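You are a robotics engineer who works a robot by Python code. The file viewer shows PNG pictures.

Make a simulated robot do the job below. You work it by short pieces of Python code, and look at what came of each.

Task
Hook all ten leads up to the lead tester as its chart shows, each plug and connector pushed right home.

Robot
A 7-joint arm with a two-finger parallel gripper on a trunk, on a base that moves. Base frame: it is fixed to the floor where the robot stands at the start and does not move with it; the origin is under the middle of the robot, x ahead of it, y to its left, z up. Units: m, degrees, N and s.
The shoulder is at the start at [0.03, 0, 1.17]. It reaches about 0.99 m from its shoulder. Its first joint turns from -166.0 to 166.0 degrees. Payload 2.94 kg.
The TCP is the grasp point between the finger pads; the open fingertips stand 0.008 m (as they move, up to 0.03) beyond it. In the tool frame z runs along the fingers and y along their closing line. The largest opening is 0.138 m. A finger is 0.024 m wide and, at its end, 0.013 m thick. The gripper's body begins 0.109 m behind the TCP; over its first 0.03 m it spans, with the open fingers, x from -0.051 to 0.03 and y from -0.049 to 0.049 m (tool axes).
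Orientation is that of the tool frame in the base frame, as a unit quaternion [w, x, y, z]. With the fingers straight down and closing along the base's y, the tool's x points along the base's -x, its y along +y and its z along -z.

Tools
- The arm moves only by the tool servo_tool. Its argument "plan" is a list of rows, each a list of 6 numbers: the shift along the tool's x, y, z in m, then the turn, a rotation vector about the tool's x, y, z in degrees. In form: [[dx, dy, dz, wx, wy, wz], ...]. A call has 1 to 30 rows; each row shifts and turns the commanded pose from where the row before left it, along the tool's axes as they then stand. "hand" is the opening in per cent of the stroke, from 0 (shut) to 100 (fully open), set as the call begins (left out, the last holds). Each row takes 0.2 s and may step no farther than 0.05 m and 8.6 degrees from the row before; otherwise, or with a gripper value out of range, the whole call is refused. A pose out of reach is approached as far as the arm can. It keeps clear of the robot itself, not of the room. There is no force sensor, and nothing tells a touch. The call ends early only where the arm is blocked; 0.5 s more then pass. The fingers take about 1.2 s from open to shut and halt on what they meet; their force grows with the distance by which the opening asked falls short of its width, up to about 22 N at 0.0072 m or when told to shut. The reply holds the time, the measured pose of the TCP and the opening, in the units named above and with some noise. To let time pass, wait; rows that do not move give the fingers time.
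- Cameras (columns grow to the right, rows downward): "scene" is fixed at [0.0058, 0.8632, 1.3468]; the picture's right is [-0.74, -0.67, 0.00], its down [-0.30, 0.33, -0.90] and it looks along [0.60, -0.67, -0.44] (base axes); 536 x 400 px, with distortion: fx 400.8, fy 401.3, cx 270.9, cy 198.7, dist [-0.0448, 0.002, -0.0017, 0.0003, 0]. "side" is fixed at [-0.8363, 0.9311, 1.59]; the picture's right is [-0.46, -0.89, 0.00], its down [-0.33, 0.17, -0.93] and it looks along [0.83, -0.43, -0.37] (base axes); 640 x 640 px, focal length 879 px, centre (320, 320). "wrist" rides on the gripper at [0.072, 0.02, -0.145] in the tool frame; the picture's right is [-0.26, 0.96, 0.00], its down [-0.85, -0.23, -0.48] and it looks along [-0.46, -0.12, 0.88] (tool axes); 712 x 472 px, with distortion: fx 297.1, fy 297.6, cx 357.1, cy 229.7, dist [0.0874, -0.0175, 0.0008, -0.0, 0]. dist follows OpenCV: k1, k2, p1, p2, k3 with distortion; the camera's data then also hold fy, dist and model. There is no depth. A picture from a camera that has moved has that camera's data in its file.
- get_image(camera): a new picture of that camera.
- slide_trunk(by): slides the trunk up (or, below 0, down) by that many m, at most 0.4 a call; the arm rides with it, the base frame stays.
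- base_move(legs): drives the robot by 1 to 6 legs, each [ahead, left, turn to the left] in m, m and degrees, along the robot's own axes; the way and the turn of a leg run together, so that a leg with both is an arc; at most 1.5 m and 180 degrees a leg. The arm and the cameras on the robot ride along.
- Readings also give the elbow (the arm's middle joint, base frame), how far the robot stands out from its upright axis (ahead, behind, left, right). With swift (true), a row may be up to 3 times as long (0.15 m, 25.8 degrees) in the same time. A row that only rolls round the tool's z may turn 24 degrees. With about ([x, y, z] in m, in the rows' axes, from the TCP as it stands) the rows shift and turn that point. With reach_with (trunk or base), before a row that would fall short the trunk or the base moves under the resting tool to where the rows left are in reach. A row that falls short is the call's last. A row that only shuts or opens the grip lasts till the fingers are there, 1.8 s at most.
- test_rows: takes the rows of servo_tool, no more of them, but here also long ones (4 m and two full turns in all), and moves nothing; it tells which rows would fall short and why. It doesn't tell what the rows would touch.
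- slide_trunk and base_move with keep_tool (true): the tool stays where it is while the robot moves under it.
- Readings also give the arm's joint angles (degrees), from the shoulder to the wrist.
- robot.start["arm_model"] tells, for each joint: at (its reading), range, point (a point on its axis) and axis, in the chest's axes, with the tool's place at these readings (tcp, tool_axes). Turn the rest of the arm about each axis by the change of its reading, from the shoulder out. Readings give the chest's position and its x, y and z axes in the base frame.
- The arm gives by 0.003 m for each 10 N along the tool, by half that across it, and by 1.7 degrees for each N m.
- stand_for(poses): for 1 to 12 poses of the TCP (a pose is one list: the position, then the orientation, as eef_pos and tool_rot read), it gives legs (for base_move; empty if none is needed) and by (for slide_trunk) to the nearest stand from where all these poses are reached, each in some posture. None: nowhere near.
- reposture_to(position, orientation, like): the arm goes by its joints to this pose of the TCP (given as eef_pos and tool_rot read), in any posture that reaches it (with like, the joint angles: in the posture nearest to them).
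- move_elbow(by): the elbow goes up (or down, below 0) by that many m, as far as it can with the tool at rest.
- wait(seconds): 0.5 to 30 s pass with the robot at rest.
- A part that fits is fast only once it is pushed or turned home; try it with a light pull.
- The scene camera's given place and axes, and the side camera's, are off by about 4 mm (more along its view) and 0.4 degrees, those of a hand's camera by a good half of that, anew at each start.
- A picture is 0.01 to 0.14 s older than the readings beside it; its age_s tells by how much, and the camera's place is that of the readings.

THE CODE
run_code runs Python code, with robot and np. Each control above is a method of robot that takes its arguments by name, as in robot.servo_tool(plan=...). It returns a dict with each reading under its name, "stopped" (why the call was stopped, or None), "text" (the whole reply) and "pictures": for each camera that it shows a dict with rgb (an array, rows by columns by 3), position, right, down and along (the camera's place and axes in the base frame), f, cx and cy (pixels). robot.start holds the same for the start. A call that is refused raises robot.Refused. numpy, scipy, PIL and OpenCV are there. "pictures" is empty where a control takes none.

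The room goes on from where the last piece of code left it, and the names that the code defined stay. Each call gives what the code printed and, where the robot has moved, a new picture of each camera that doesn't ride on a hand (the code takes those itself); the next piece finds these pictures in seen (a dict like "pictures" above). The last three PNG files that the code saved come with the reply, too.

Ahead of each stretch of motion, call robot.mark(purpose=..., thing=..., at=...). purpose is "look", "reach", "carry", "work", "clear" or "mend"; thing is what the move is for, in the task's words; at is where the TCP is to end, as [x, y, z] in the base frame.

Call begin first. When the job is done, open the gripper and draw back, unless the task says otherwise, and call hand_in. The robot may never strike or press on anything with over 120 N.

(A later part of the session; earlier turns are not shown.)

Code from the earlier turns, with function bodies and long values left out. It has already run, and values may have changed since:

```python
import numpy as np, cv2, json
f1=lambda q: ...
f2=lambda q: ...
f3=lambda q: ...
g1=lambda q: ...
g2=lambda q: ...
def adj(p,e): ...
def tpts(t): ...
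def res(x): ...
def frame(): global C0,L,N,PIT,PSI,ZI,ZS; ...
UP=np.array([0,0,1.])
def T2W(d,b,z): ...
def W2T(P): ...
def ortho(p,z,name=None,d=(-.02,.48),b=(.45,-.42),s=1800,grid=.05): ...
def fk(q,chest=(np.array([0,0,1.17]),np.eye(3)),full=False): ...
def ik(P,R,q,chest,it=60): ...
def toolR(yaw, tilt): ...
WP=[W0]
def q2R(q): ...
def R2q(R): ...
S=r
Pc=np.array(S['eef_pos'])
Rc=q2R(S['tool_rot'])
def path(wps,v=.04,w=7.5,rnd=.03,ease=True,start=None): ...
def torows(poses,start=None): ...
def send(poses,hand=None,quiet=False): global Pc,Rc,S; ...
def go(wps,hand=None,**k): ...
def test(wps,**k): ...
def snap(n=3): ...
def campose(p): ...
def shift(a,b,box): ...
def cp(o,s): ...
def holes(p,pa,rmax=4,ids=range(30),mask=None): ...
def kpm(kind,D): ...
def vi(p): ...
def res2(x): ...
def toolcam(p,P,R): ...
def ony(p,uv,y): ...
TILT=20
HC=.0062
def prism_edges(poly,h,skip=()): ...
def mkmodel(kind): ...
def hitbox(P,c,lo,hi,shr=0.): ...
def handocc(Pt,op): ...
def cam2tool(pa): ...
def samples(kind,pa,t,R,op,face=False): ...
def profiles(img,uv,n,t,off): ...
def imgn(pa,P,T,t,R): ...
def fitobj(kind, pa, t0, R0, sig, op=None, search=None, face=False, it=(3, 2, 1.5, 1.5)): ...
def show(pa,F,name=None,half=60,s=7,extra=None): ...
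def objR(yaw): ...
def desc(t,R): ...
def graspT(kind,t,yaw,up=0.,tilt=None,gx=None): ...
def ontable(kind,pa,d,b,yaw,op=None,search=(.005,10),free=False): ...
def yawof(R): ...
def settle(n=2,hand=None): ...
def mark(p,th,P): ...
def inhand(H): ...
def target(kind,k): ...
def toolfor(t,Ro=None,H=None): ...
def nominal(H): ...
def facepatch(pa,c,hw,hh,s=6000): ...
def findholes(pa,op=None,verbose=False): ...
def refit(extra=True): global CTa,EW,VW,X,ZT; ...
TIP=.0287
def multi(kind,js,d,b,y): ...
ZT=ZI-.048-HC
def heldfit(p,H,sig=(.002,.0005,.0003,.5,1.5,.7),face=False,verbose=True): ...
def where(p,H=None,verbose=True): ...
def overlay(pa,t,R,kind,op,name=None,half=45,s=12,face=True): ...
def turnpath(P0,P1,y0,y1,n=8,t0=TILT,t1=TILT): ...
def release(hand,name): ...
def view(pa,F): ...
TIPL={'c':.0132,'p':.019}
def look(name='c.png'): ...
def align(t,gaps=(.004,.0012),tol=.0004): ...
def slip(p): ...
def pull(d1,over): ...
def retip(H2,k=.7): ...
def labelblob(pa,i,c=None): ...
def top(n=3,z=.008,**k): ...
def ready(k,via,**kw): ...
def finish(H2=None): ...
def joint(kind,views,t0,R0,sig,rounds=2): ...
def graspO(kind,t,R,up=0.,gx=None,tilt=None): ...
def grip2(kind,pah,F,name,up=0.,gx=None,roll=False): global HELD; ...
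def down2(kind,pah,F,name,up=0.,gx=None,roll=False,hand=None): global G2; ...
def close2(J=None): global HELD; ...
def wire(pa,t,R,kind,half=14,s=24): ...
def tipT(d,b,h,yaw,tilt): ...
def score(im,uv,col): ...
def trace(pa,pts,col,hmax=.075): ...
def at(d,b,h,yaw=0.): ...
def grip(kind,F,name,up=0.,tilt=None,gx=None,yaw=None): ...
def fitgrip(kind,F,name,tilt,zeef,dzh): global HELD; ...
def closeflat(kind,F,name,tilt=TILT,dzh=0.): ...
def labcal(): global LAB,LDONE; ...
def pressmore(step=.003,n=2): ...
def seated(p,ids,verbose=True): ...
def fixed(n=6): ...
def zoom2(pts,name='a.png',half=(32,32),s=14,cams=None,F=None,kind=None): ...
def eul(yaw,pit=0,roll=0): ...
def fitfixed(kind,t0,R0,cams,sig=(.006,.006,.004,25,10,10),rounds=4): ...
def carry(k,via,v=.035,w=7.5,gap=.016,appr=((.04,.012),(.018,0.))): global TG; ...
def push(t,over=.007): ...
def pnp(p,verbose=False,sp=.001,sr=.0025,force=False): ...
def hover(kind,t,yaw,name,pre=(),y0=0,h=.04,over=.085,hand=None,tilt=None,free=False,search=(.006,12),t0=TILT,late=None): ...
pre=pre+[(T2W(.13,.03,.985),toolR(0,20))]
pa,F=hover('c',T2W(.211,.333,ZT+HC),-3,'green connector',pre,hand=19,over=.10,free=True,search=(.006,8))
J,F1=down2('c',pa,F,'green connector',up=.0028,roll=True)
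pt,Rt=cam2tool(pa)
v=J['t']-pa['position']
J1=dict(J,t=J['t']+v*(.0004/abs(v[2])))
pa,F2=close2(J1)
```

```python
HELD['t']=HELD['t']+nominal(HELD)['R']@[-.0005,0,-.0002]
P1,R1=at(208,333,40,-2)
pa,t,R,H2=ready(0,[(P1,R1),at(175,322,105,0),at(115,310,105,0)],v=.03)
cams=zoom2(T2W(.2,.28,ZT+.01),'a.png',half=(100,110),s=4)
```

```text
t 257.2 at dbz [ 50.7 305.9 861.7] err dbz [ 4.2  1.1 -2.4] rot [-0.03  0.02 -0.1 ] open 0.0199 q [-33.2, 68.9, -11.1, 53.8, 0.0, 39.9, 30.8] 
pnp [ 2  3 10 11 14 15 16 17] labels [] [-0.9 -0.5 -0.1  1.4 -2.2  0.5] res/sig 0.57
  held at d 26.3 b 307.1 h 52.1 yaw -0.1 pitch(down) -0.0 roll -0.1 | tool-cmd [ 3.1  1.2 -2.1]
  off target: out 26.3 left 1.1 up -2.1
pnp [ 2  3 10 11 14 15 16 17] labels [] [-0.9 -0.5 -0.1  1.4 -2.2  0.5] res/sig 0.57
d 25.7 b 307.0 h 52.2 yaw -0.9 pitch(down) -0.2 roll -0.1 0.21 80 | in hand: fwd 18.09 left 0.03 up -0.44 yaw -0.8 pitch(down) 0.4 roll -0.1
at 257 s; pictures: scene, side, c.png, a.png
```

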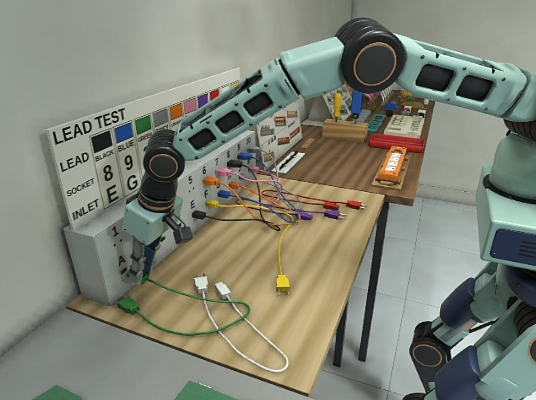

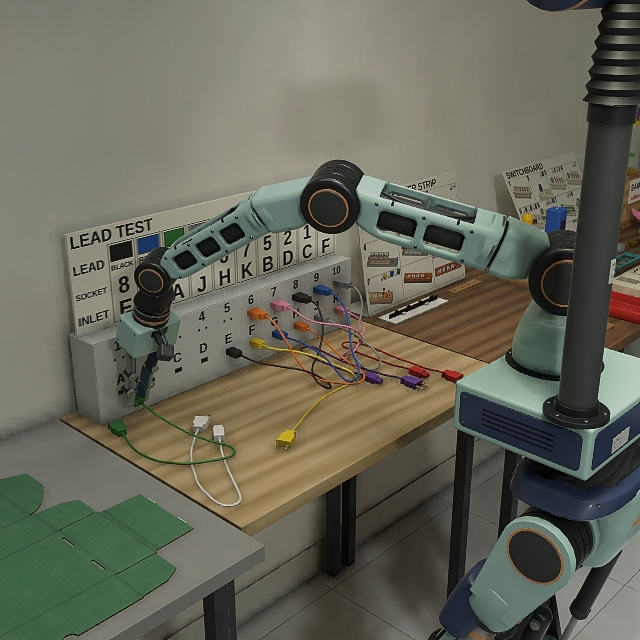

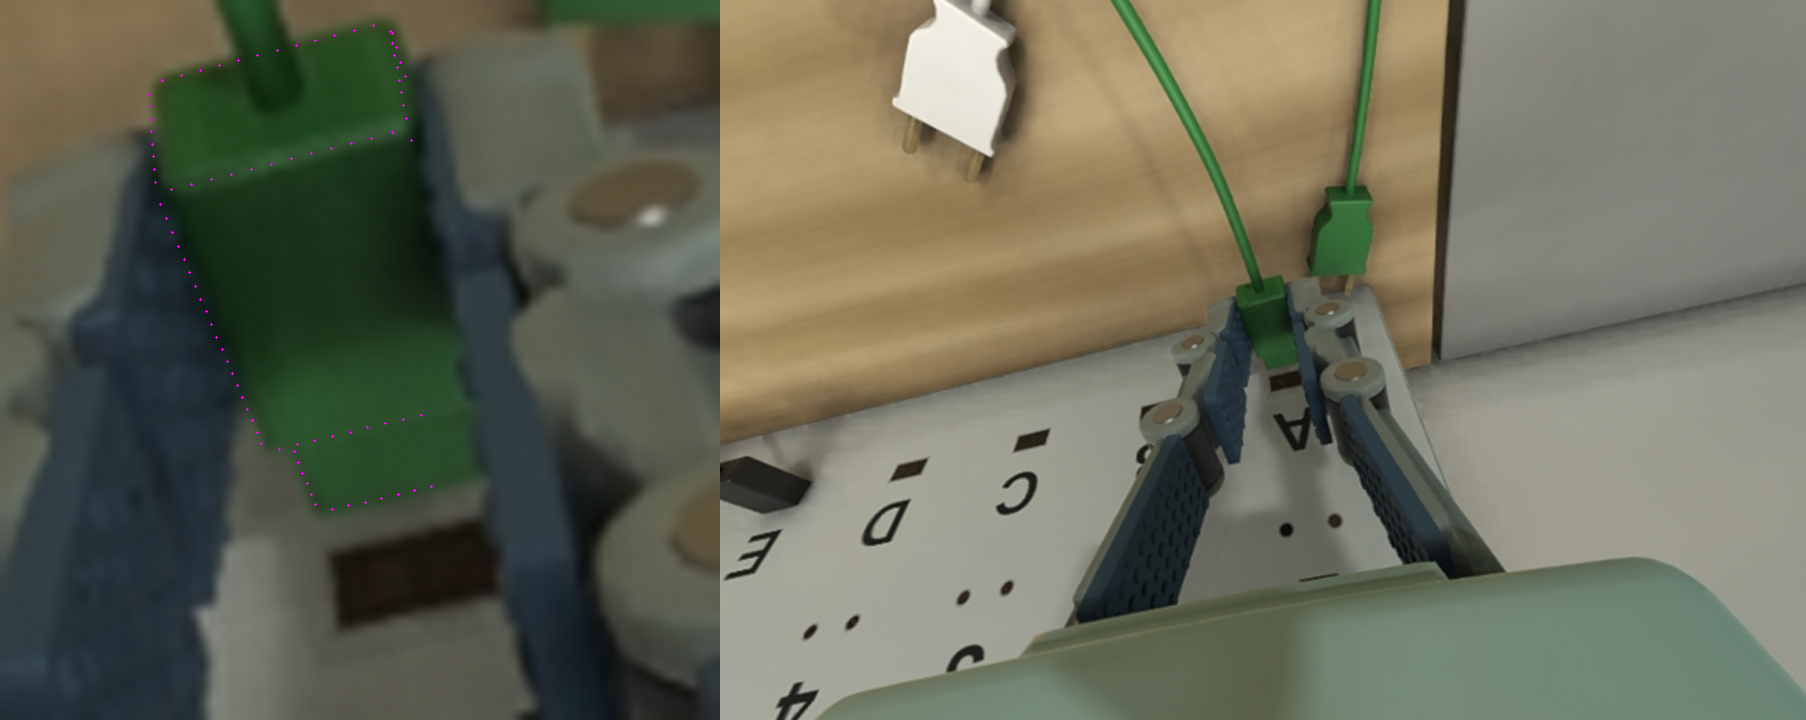

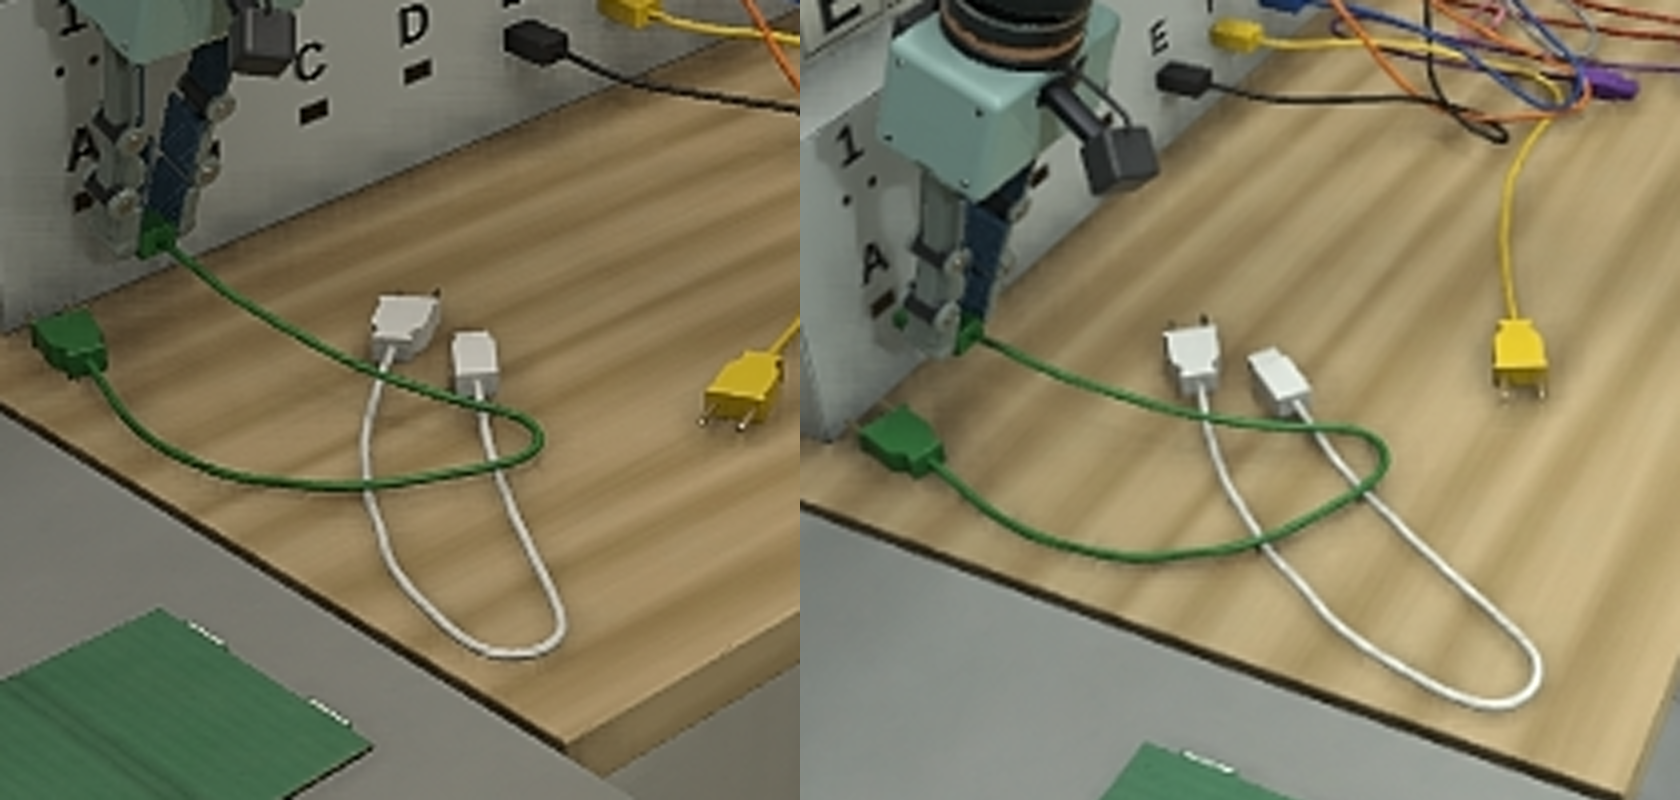

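```python
HELD['t']=HELD['t']+nominal(HELD)['R']@[.0003,0,.0002]
def slipok(sl): return abs(sl[1])<=1.2 and abs(sl[0])<=2.
def push(t,over=.007):
    tl=TIPL[HELD['kind']];HELD['ref']=WP[-1]
    corr=TG-t;corr-=N*(corr@N);d0=-(t-TG)@N
    P1=Pc+corr+N*max(d0-tl-.0006,0.0003)
    send([(P1,Rc),(P1+N*.0028,Rc),(P1+N*.0056,Rc),(P1+N*.0056,Rc)],quiet=True)
    pa,t,R=look();d=-(t-TG)@N;sl=slip(WP[-1]);print('  slip px',sl)
    if d>tl-.0018 or not slipok(sl): print('NOT ENTERED');return False,t
    free=d0-(Pc-P1+N*max(d0-tl-.0006,0.0003))@N   # where the part would be without resistance
    send(path([(Pc+N*(free+over),Rc)],v=.005,ease=False),quiet=True);settle(1)
    pa,t,R=look();d1=-(t-TG)@N;sl=slip(WP[-1]);print('  slip px',sl,'lag',round((d1+over)*1000,1))
    if d1>.0008 and slipok(sl):
        st=min(d1+.001,.005);d1,lag,sl=pressmore(st,1);over+=st
    if d1>.0008 or not slipok(sl): print('NOT HOME?');return False,t
    return pull(d1,over+.0005)
ok,t=finish(H2)
```

```text
pnp [ 2  3 10 11 14 15 16 17] labels [] [-2.1  0.  -0.   1.2 -1.1  1.1] res/sig 0.64
  held at d 15.7 b 306.0 h 52.9 yaw -0.1 pitch(down) -0.0 roll -0.1 | tool-cmd [ 2.6  1.2 -3.3]
  off target: out 15.7 left 0.0 up -1.3
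pnp [ 1  2  3 10 11 14 15 16 17] labels [] [ 0.1 -0.2  0.3  1.3 -2.2  1.3] res/sig 0.97
  held at d 13.3 b 305.3 h 53.5 yaw -0.1 pitch(down) -0.0 roll -0.1 | tool-cmd [ 1.8  0.5 -4. ]
  off target: out 13.3 left -0.7 up -0.7
pnp [ 1  2  3 10 11 14 15 16 17] labels [] [-0.9 -0.6 -0.3 -1.8 -2.5 -0.2] res/sig 0.51
  held at d 9.2 b 305.7 h 53.5 yaw 0.0 pitch(down) 0.4 roll -0.0 | tool-cmd [ 3.3  0.2 -4.5]
  off target: out 9.2 left -0.3 up -0.7
  slip px [-0.02  0.03]
pnp [ 1  2  3 10 11 13 14 15 16] labels [] [-0.6 -0.3 -0.2  1.2 -1.3  0.2] res/sig 0.71
  held at d -0.9 b 305.6 h 53.6 yaw -0.1 pitch(down) 0.9 roll -0.0 | tool-cmd [ 7.5  0.1 -4.1]
  off target: out -0.9 left -0.4 up -0.6
  slip px [-0.06 -0.05] lag 6.1
pnp [ 1  2  3 10 11 13 14 15 16] labels [] [-0.7 -0.5  0.1  1.1  0.   0.2] res/sig 0.55
  held at d -0.8 b 305.5 h 53.5 yaw 0.0 pitch(down) -0.1 roll 0.1 | tool-cmd [-0.4 -0.1 -4.7]
  off target: out -0.8 left -0.5 up -0.7
  pull: moved 0.06 slip [-0.1   0.03]
HOLDS
at 262 s; pictures: scene, side, c.png
```

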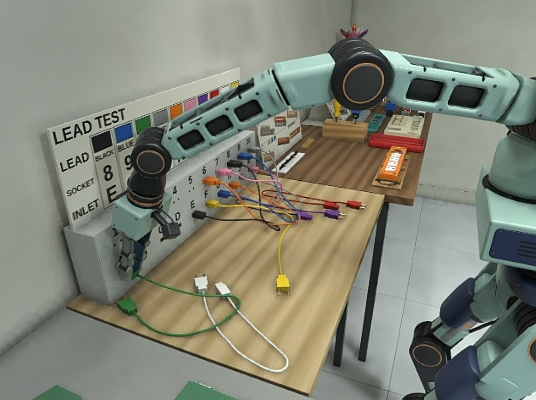

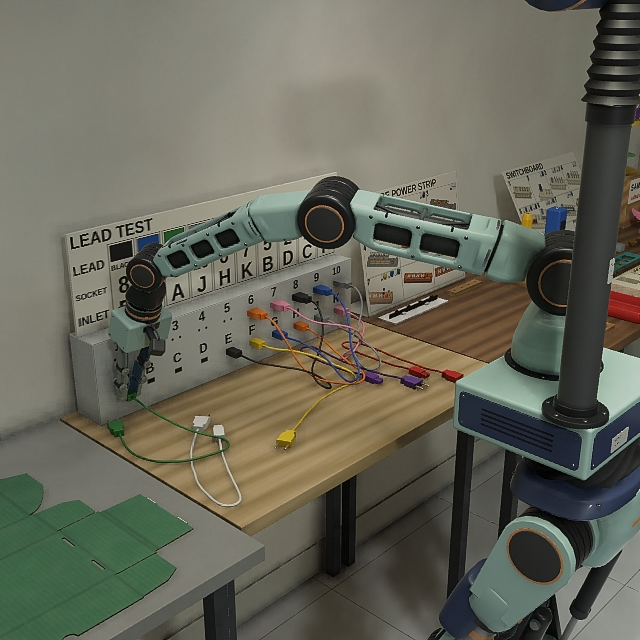

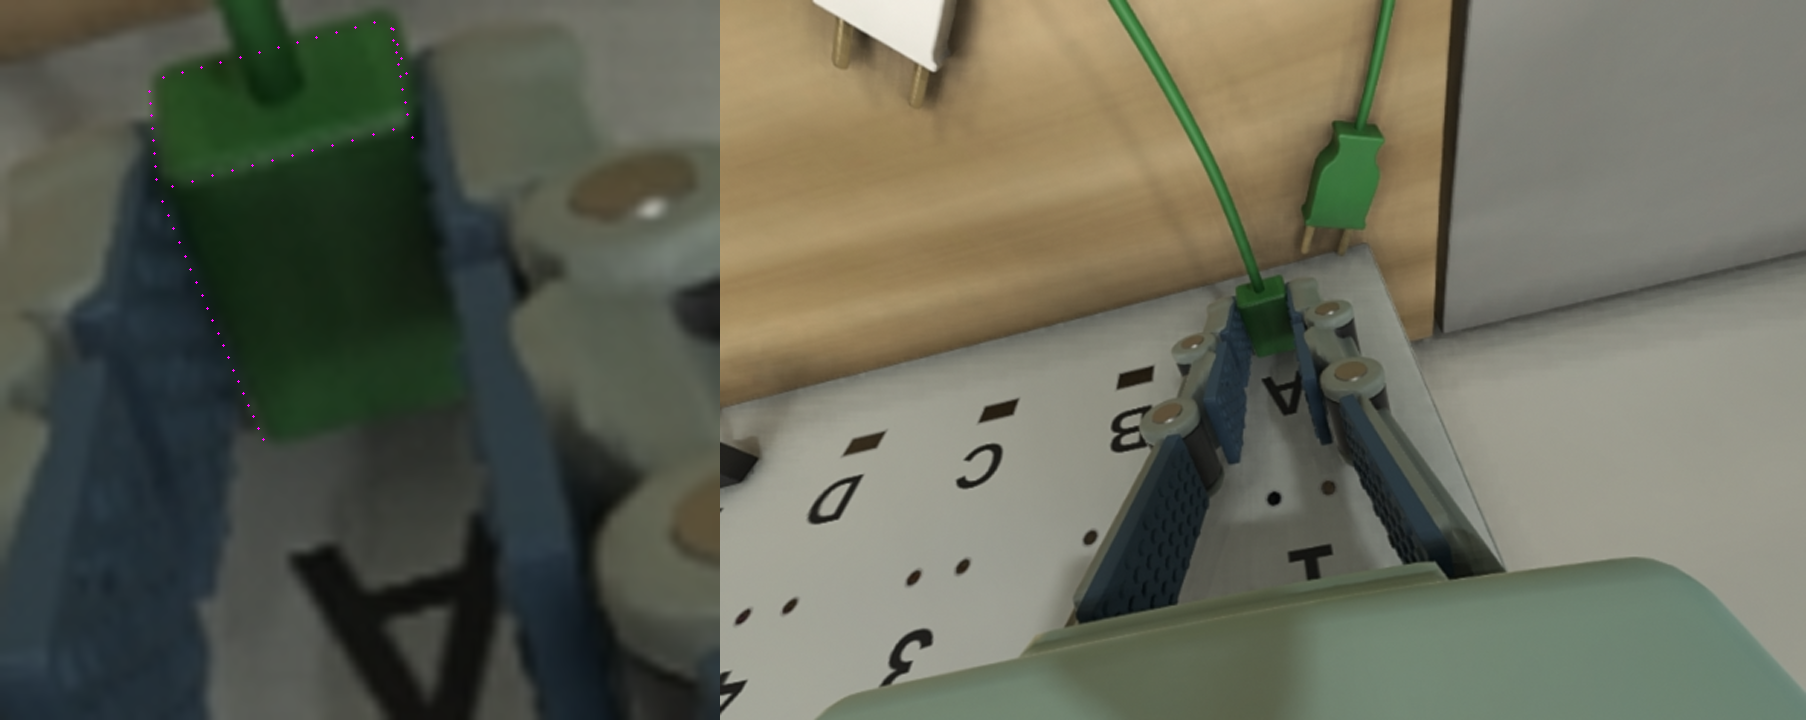

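```python
cams=fixed()
Jw=fitfixed('c',T2W(.183,.222,ZT+HC),eul(-38),cams,sig=(.006,.006,.001,5,5,10));print('white c',desc(Jw['t'],Jw['R']))
zoom2(T2W(.2,.25,ZT+.01),'a.png',half=(50,55),s=8,cams=cams,F=Jw,kind='c');top(d=(-.02,.45),b=(.42,-.05))
```

```text
white c d 183.6 b 222.6 h 6.9 yaw -36.8 pitch(down) -1.0 roll -1.5
at 262 s; pictures: a.png, b.png, c.png
```

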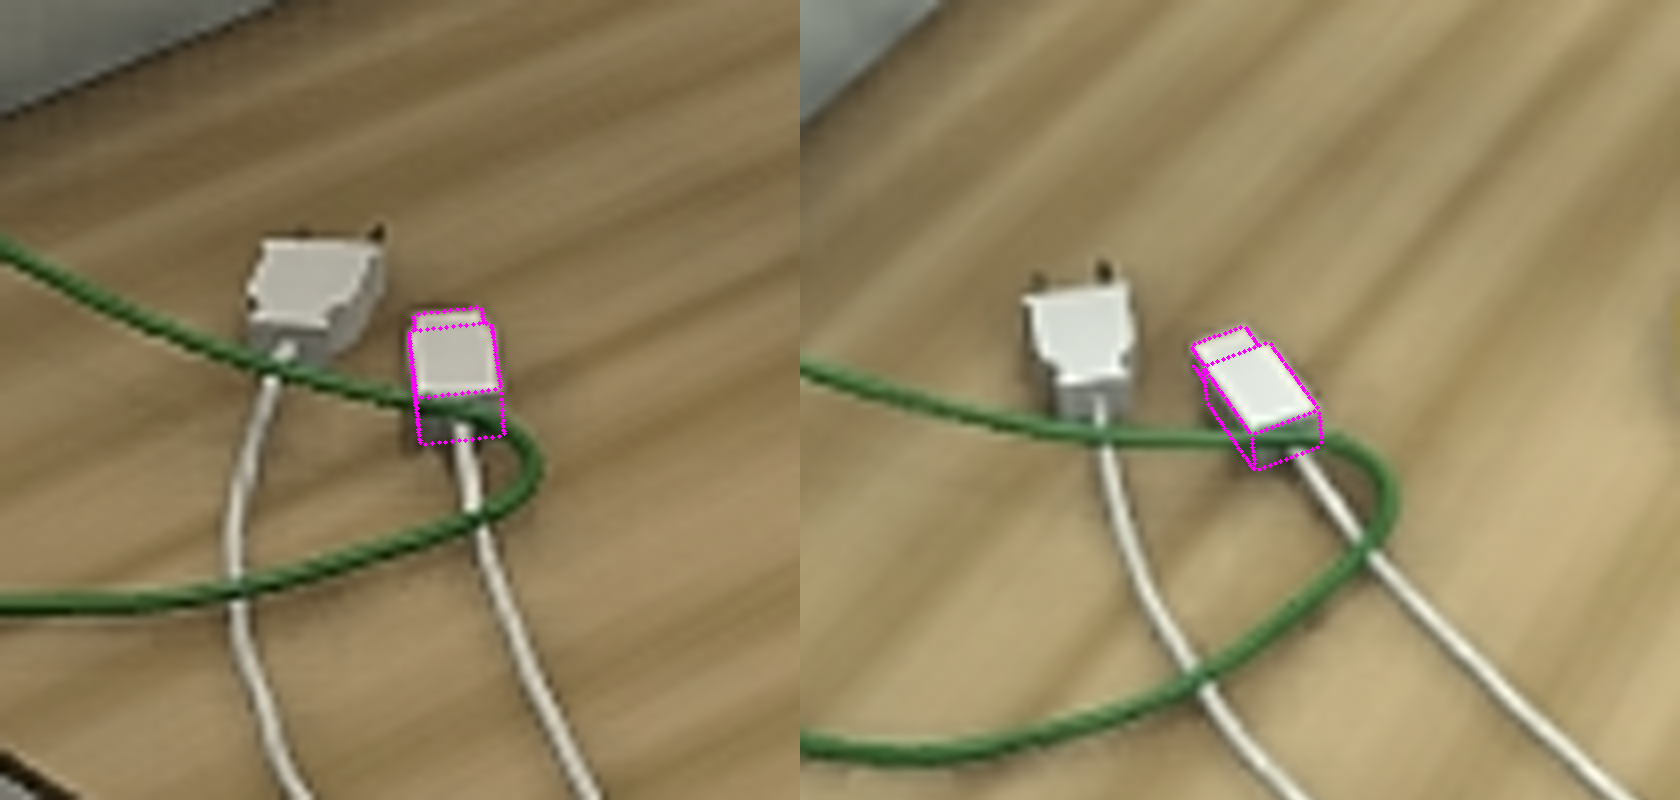

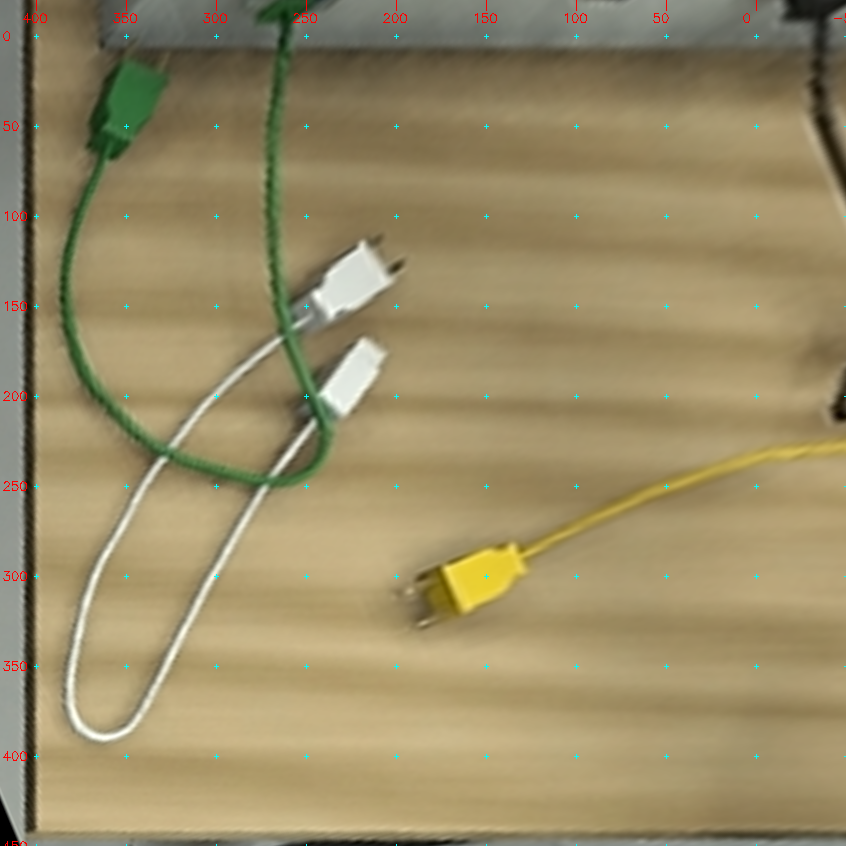

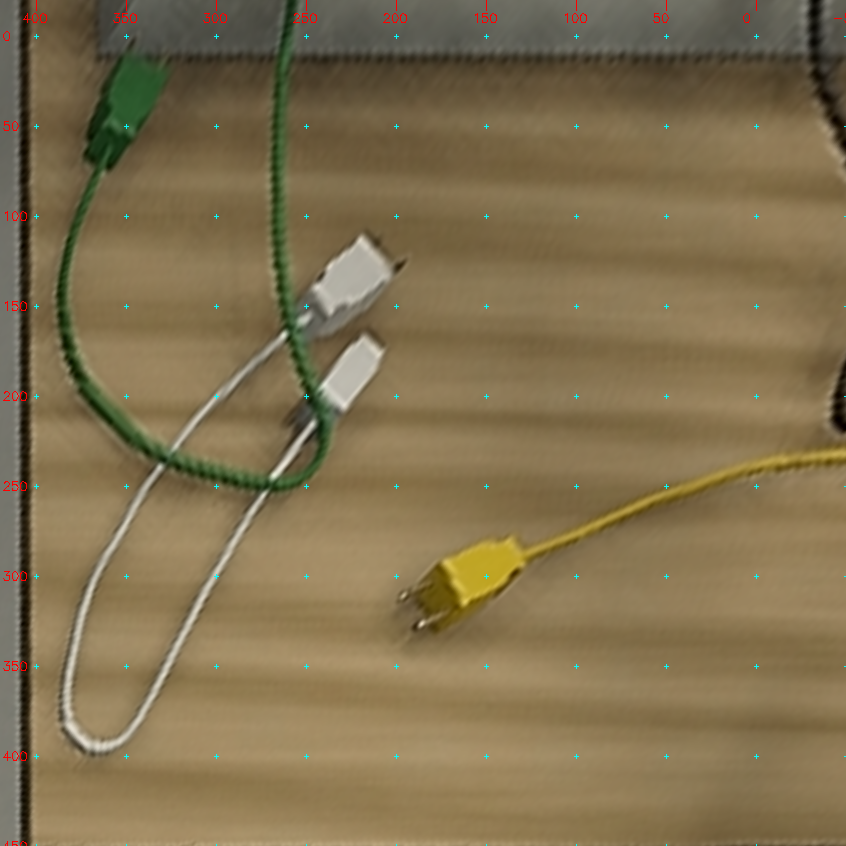

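```python
pre=release(20,'green connector')
pa,F=hover('p',T2W(.1316,.216,ZT+HC),-54,'white plug',pre,hand=24,over=.085,search=(.006,8))
Fc=ontable('c',pa,.1836,.2226,-37,S['opening'],(.005,6));print('white c',desc(Fc['t'],Fc['R']),Fc['rms'],Fc['n'])
print('nose corner in plug frame',(F['R'].T@(Fc['t']+Fc['R']@[.0132,.008,.003]-F['t'])*1000).round(1),(F['R'].T@(Fc['t']+Fc['R']@[0,.0097,.006]-F['t'])*1000).round(1))
pa_,o=seated(WP[-1],[('c',4),('p',5),('c',5),('p',6),('c',6)]);labcal()
```

```text
t 266.1 at dbz [146.5 236.5 852.4] err dbz [ 3.1  0.  -3.6] rot [-0.03  0.22  0.09] open 0.0331 q [-46.6, 65.2, -28.5, 70.1, 7.8, 47.3, 82.5] 
white plug d 128.4 b 215.6 h 6.3 yaw -52.2 pitch(down) -0.0 roll -0.0 0.13 98 holes 3
white c d 183.4 b 222.7 h 6.2 yaw -37.5 pitch(down) 0.1 roll -0.1 0.24 137
nose corner in plug frame [-28.5 -28.    2.9] [-41.7 -29.7   5.9]
c 4 d -0.0 b 34.0 h 54.2 yaw 0.0 pitch(down) 0.0 roll 0.0 nan 0
p 5 d 0.0 b -34.0 h 124.3 yaw 0.0 pitch(down) 0.0 roll 0.0 nan 0
c 5 d 0.0 b -34.0 h 54.2 yaw 0.0 pitch(down) 0.0 roll 0.0 nan 0
c 6 d 0.0 b -102.0 h 54.2 yaw 0.0 pitch(down) 0.0 roll 0.0 nan 0
proud -0.35163023151265077 px rms 0.078 {0: 3, 2: 18, 3: 31, 4: 24, 5: 22, 6: 37, 7: 38, 8: 27, 9: 19, 10: 2, 11: 3, 12: 2, 13: 8, 14: 12, 15: 17, 16: 11, 17: 19, 18: 15, 19: 12}
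at 266 s; pictures: scene, side, a.png
```

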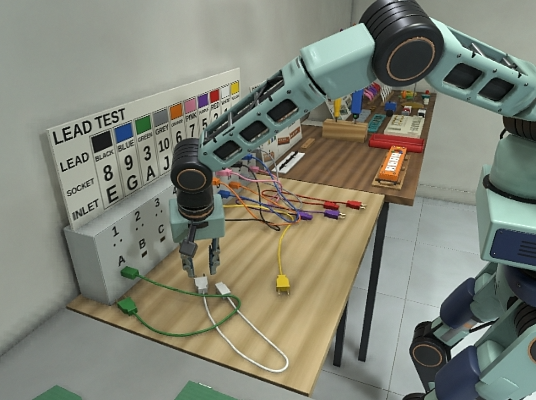

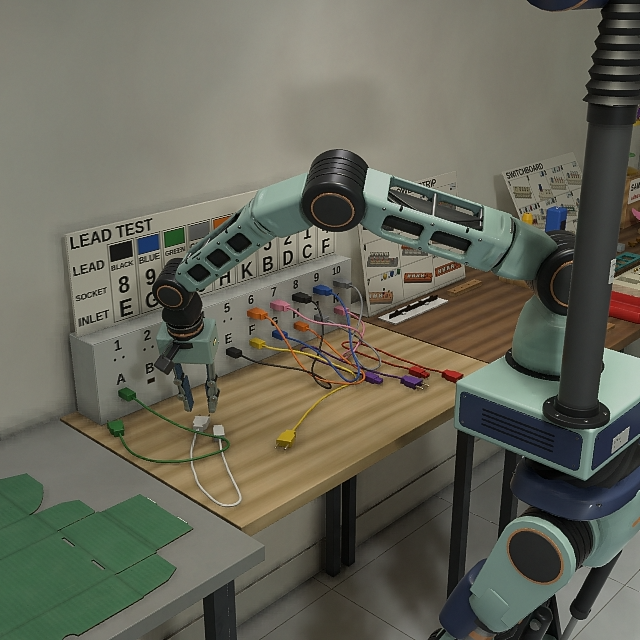

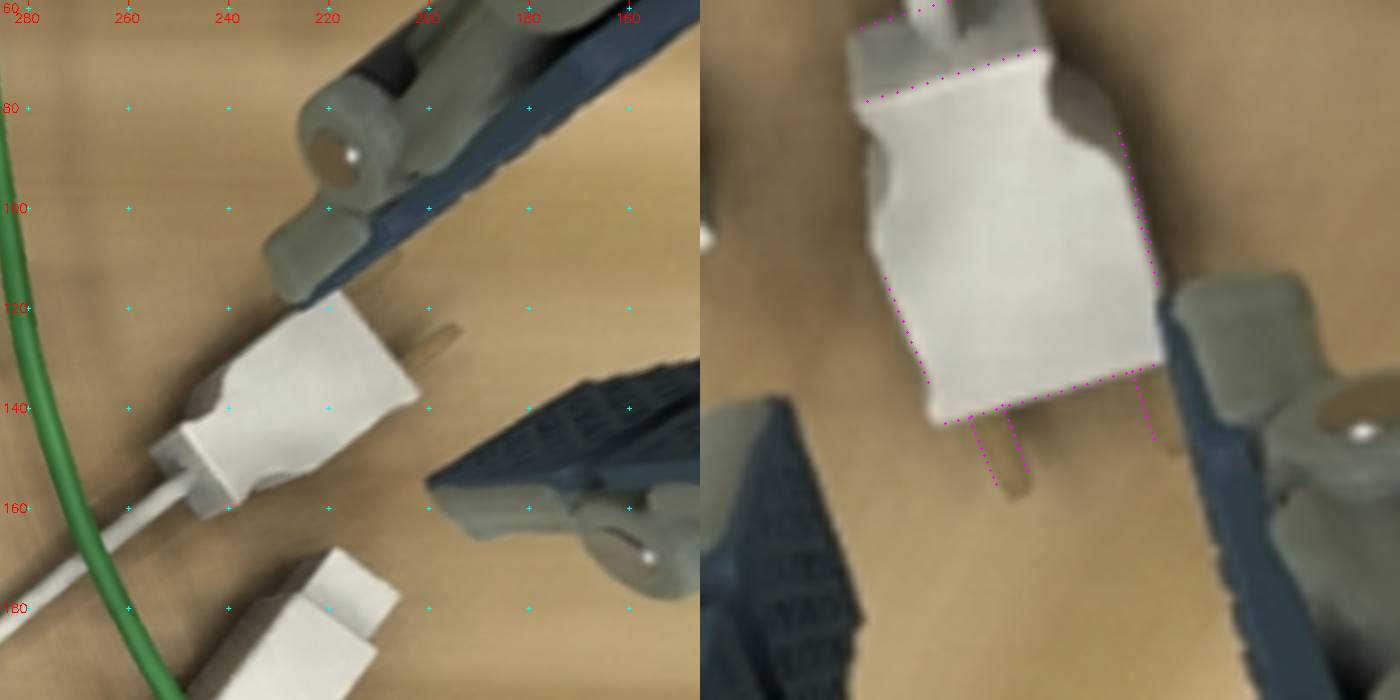

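```python
def grip(kind,F,name,up=0.,tilt=None,gx=None,yaw=None,kx=.8,left=0.):
    tilt=TILT if tilt is None else tilt
    yaw=yawof(F['R']) if yaw is None else yaw
    G0,RG=graspT(kind,F['t'],yaw,up,tilt,gx);G0=G0+RG[:,1]*left
    ph=WP[-1];pah,n=pnp(ph);e=cam2tool(pah)[0]-ph['Pc'];print('hover err',(W2T(Pc+e)-W2T(Pc))*1000,n);G=G0-e*[kx,kx,.85 if e[2]<0 else .6]
    mark('reach',name,G)
    send(path([(G+UP*.015,RG),(G,RG)],v=.02,rnd=.005),quiet=True);print('down: off',((W2T(np.array(S['eef_pos']))-W2T(G0))*1000).round(1))
    return closeflat(kind,F,name,tilt)
pa,F2=grip('p',F,'white plug',gx=.015,left=.0003)
```

```text
hover err [ 2.7248 -0.5498 -2.6785] 3
down: off [0.  0.1 2.9]
t 267.9 at dbz [141.2 235.9 814.6] err dbz [ 2.3 -0.3  0.8] rot [-0.13  0.21  0.2 ] open 0.0279 q [-45.3, 69.1, -27.3, 67.9, 7.9, 44.6, 81.3] 
pnp [1] labels [] [ 0.3 -0.7 -0.  -0.8 -0.3  0.6] res/sig 0.02
z cam/eef/cmd [0.3 0.7 0. ] free-height fit [-0.27  0.07  0.26  0.24  0.09  0.03]
gripped d 126.9 b 215.4 h 6.2 yaw -51.7 pitch(down) 0.1 roll 0.3 0.22 73 in hand: fwd 15.36 left 0.29 up -1.58 yaw 0.2 pitch(down) -0.2 roll 0.4
at 268 s; pictures: scene, side, b.png
```

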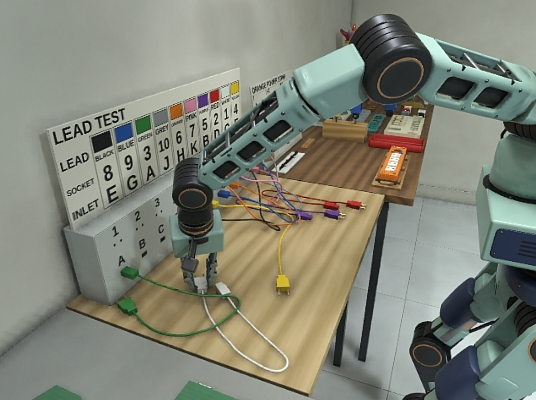

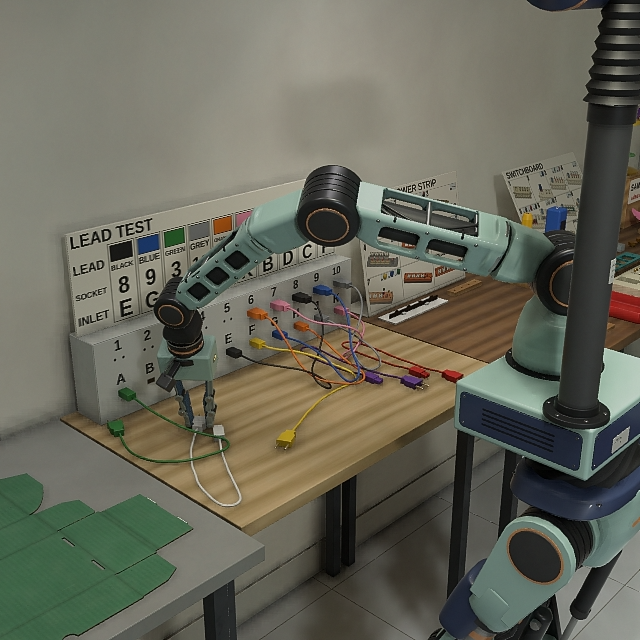

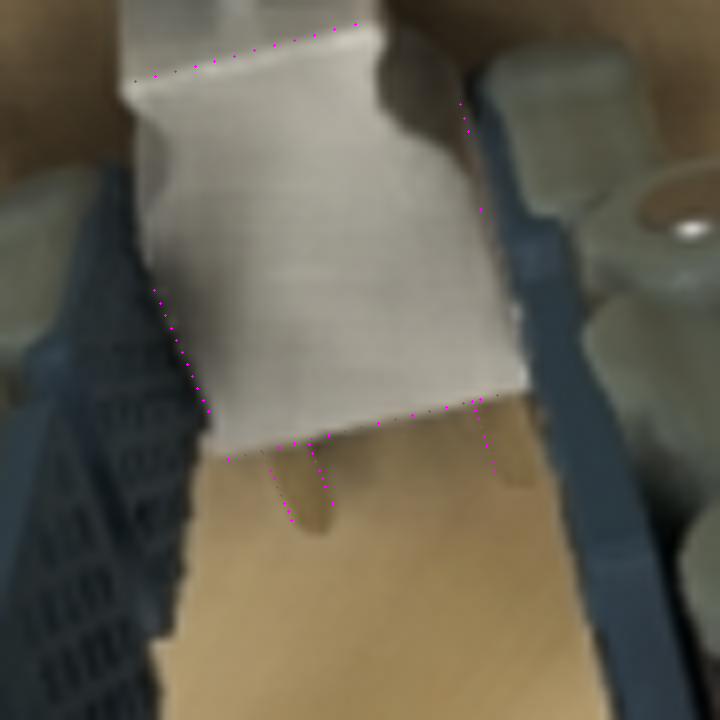

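```python
pa,t,R,H2=ready(0,[at(116,208,30,-48),at(92,215,80,-32),at(80,262,128,-14)],v=.03,appr=((.034,.012),(.016,0.)))
cams=zoom2(T2W(.16,.24,ZT+.01),'a.png',half=(100,110),s=4)
```

```text
t 270.4 at dbz [ 54.2 305.7 933.1] err dbz [ 3.5  1.4 -1.7] rot [-0.31  0.22 -0.15] open 0.0279 q [-32.5, 61.8, -9.6, 55.0, -1.7, 46.2, 30.0] 
pnp [ 1  2  3 11 14 15 16 17 18 19] labels [] [ 0.8  0.  -0.6  0.2 -0.1 -0.6] res/sig 0.52
  held at d 32.0 b 304.9 h 122.3 yaw 0.0 pitch(down) 0.2 roll -0.3 | tool-cmd [ 2.9 -1.  -1.9]
  off target: out 32.0 left -1.1 up -2.0
pnp [ 1  2  3 11 14 15 16 17 18 19] labels [] [ 0.8  0.  -0.6  0.2 -0.1 -0.6] res/sig 0.52
d 32.2 b 304.9 h 122.3 yaw -0.9 pitch(down) 2.2 roll -0.1 0.17 75 | in hand: fwd 15.08 left 0.29 up -1.55 yaw -0.9 pitch(down) 2.0 roll 0.2
at 271 s; pictures: scene, side, c.png, a.png
```

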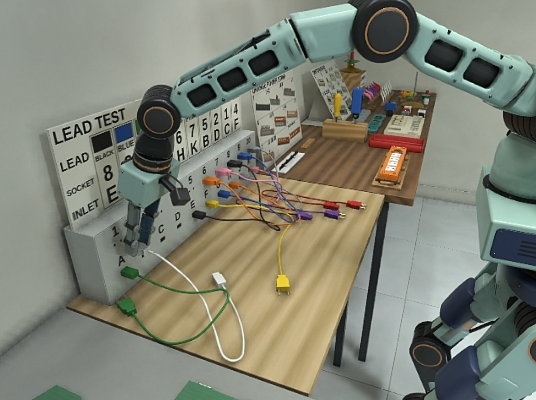

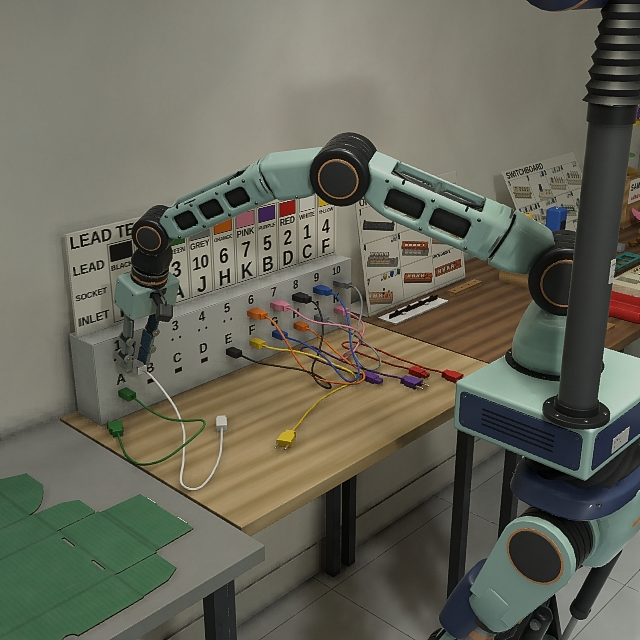

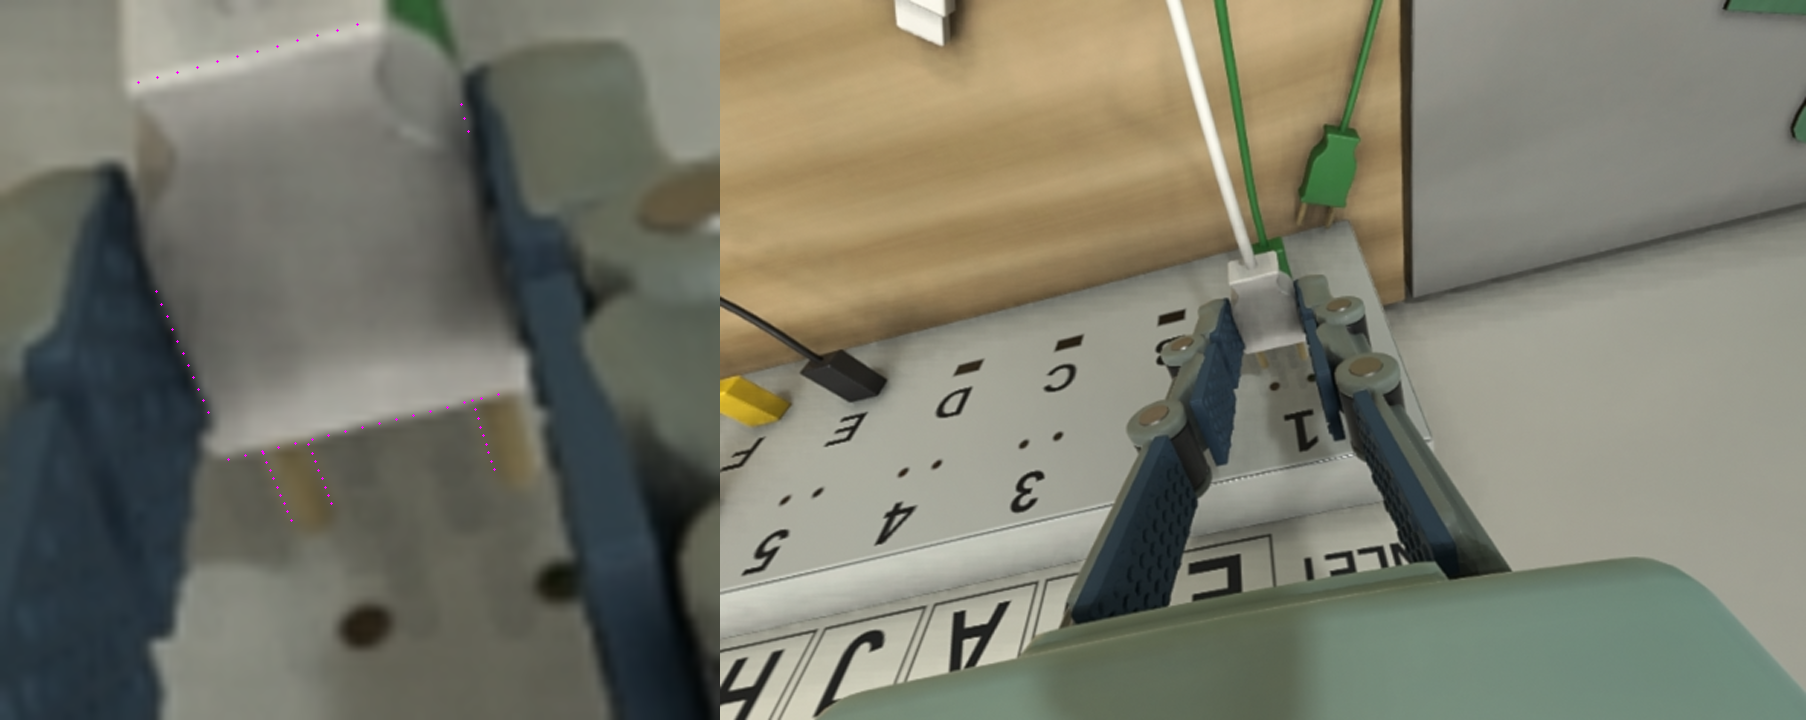

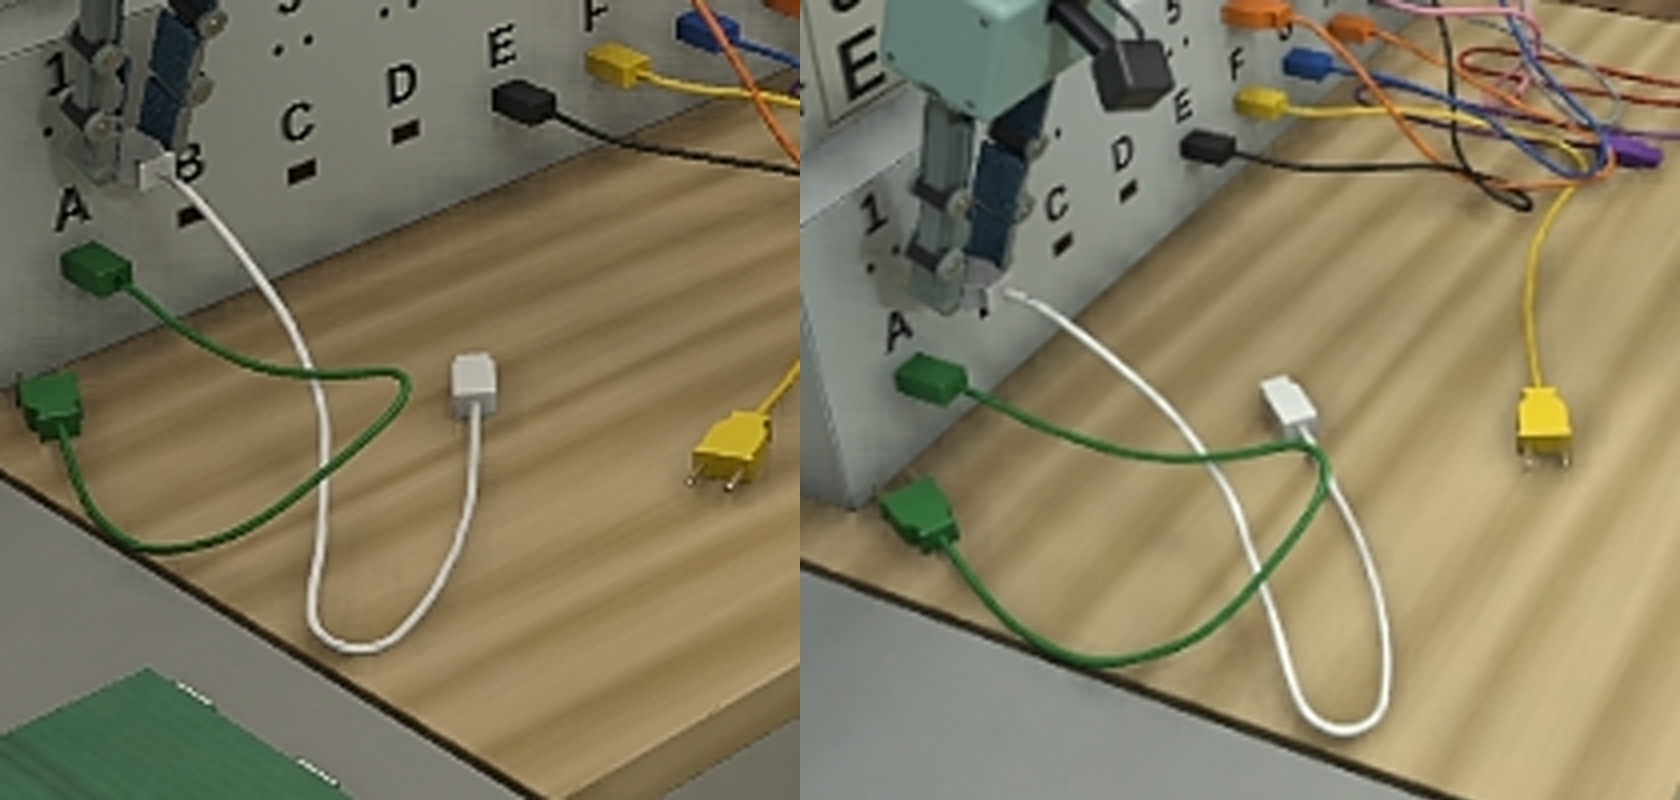

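```python
ok,t=finish(H2)
cams=fixed()
Jw=fitfixed('c',T2W(.158,.200,ZT+HC),eul(-36),cams,sig=(.01,.01,.001,5,5,10));print('white c',desc(Jw['t'],Jw['R']))
zoom2(T2W(.17,.24,ZT+.01),'a.png',half=(60,65),s=7,cams=cams,F=Jw,kind='c');ortho(cams[1],ZT+.008,'b.png',d=(-.02,.45),b=(.42,-.05));None
```

```text
in hand: fwd 15.07 left 0.08 up -1.58 yaw 0.0 pitch(down) 0.0 roll 0.0
pnp [ 1  2  3 13 14 15 16 17 18 19] labels [] [-0.7  0.7  0.  -0.7 -0.7 -0.2] res/sig 0.31
  held at d 21.4 b 307.1 h 125.6 yaw 0.0 pitch(down) 0.2 roll -0.2 | tool-cmd [ 2.3  0.1 -0.5]
  off target: out 21.4 left 1.1 up 1.4
pnp [ 1  2  3 13 14 15 16 17 18 19] labels [] [ 0.  -0.9  0.2  1.  -1.4 -1.7] res/sig 0.55
  held at d 21.1 b 306.2 h 123.5 yaw 0.0 pitch(down) 0.2 roll -0.2 | tool-cmd [ 3.3  0.3 -1.2]
  off target: out 21.1 left 0.2 up -0.8
pnp [ 1  2  3 13 14 15 16 17 18] labels [] [-0.8 -0.5 -1.2  0.5 -0.3 -0.7] res/sig 0.3
  held at d 13.8 b 305.7 h 124.3 yaw 0.1 pitch(down) 0.4 roll -0.3 | tool-cmd [ 3.1 -0.1 -1.1]
  off target: out 13.8 left -0.3 up 0.0
  slip px [-0.03 -0.06]
pnp [ 1  2  3 12 13 14 15 16 17 18] labels [] [-0.3 -0.3 -1.   2.  -1.2  0.3] res/sig 0.7
  held at d -0.7 b 305.6 h 124.0 yaw -0.0 pitch(down) 1.0 roll -0.5 | tool-cmd [ 9.2  0.  -1.2]
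  off target: out -0.7 left -0.4 up -0.3
  slip px [-0.86 -0.33] lag 6.3
pnp [ 1  2  3 12 13 14 15 16 17 18] labels [] [ 0.  -0.  -0.1 -1.2 -1.   0.1] res/sig 0.44
  held at d -0.9 b 305.6 h 123.7 yaw -0.0 pitch(down) 0.0 roll -0.4 | tool-cmd [ 1.  -0.1 -1.9]
  off target: out -0.9 left -0.4 up -0.6
  pull: moved -0.13 slip [-0.52 -0.68]
HOLDS
white c d 156.5 b 194.9 h 3.6 yaw -48.6 pitch(down) 4.9 roll 12.5
at 277 s; pictures: scene, side, c.png, a.png, b.png
```

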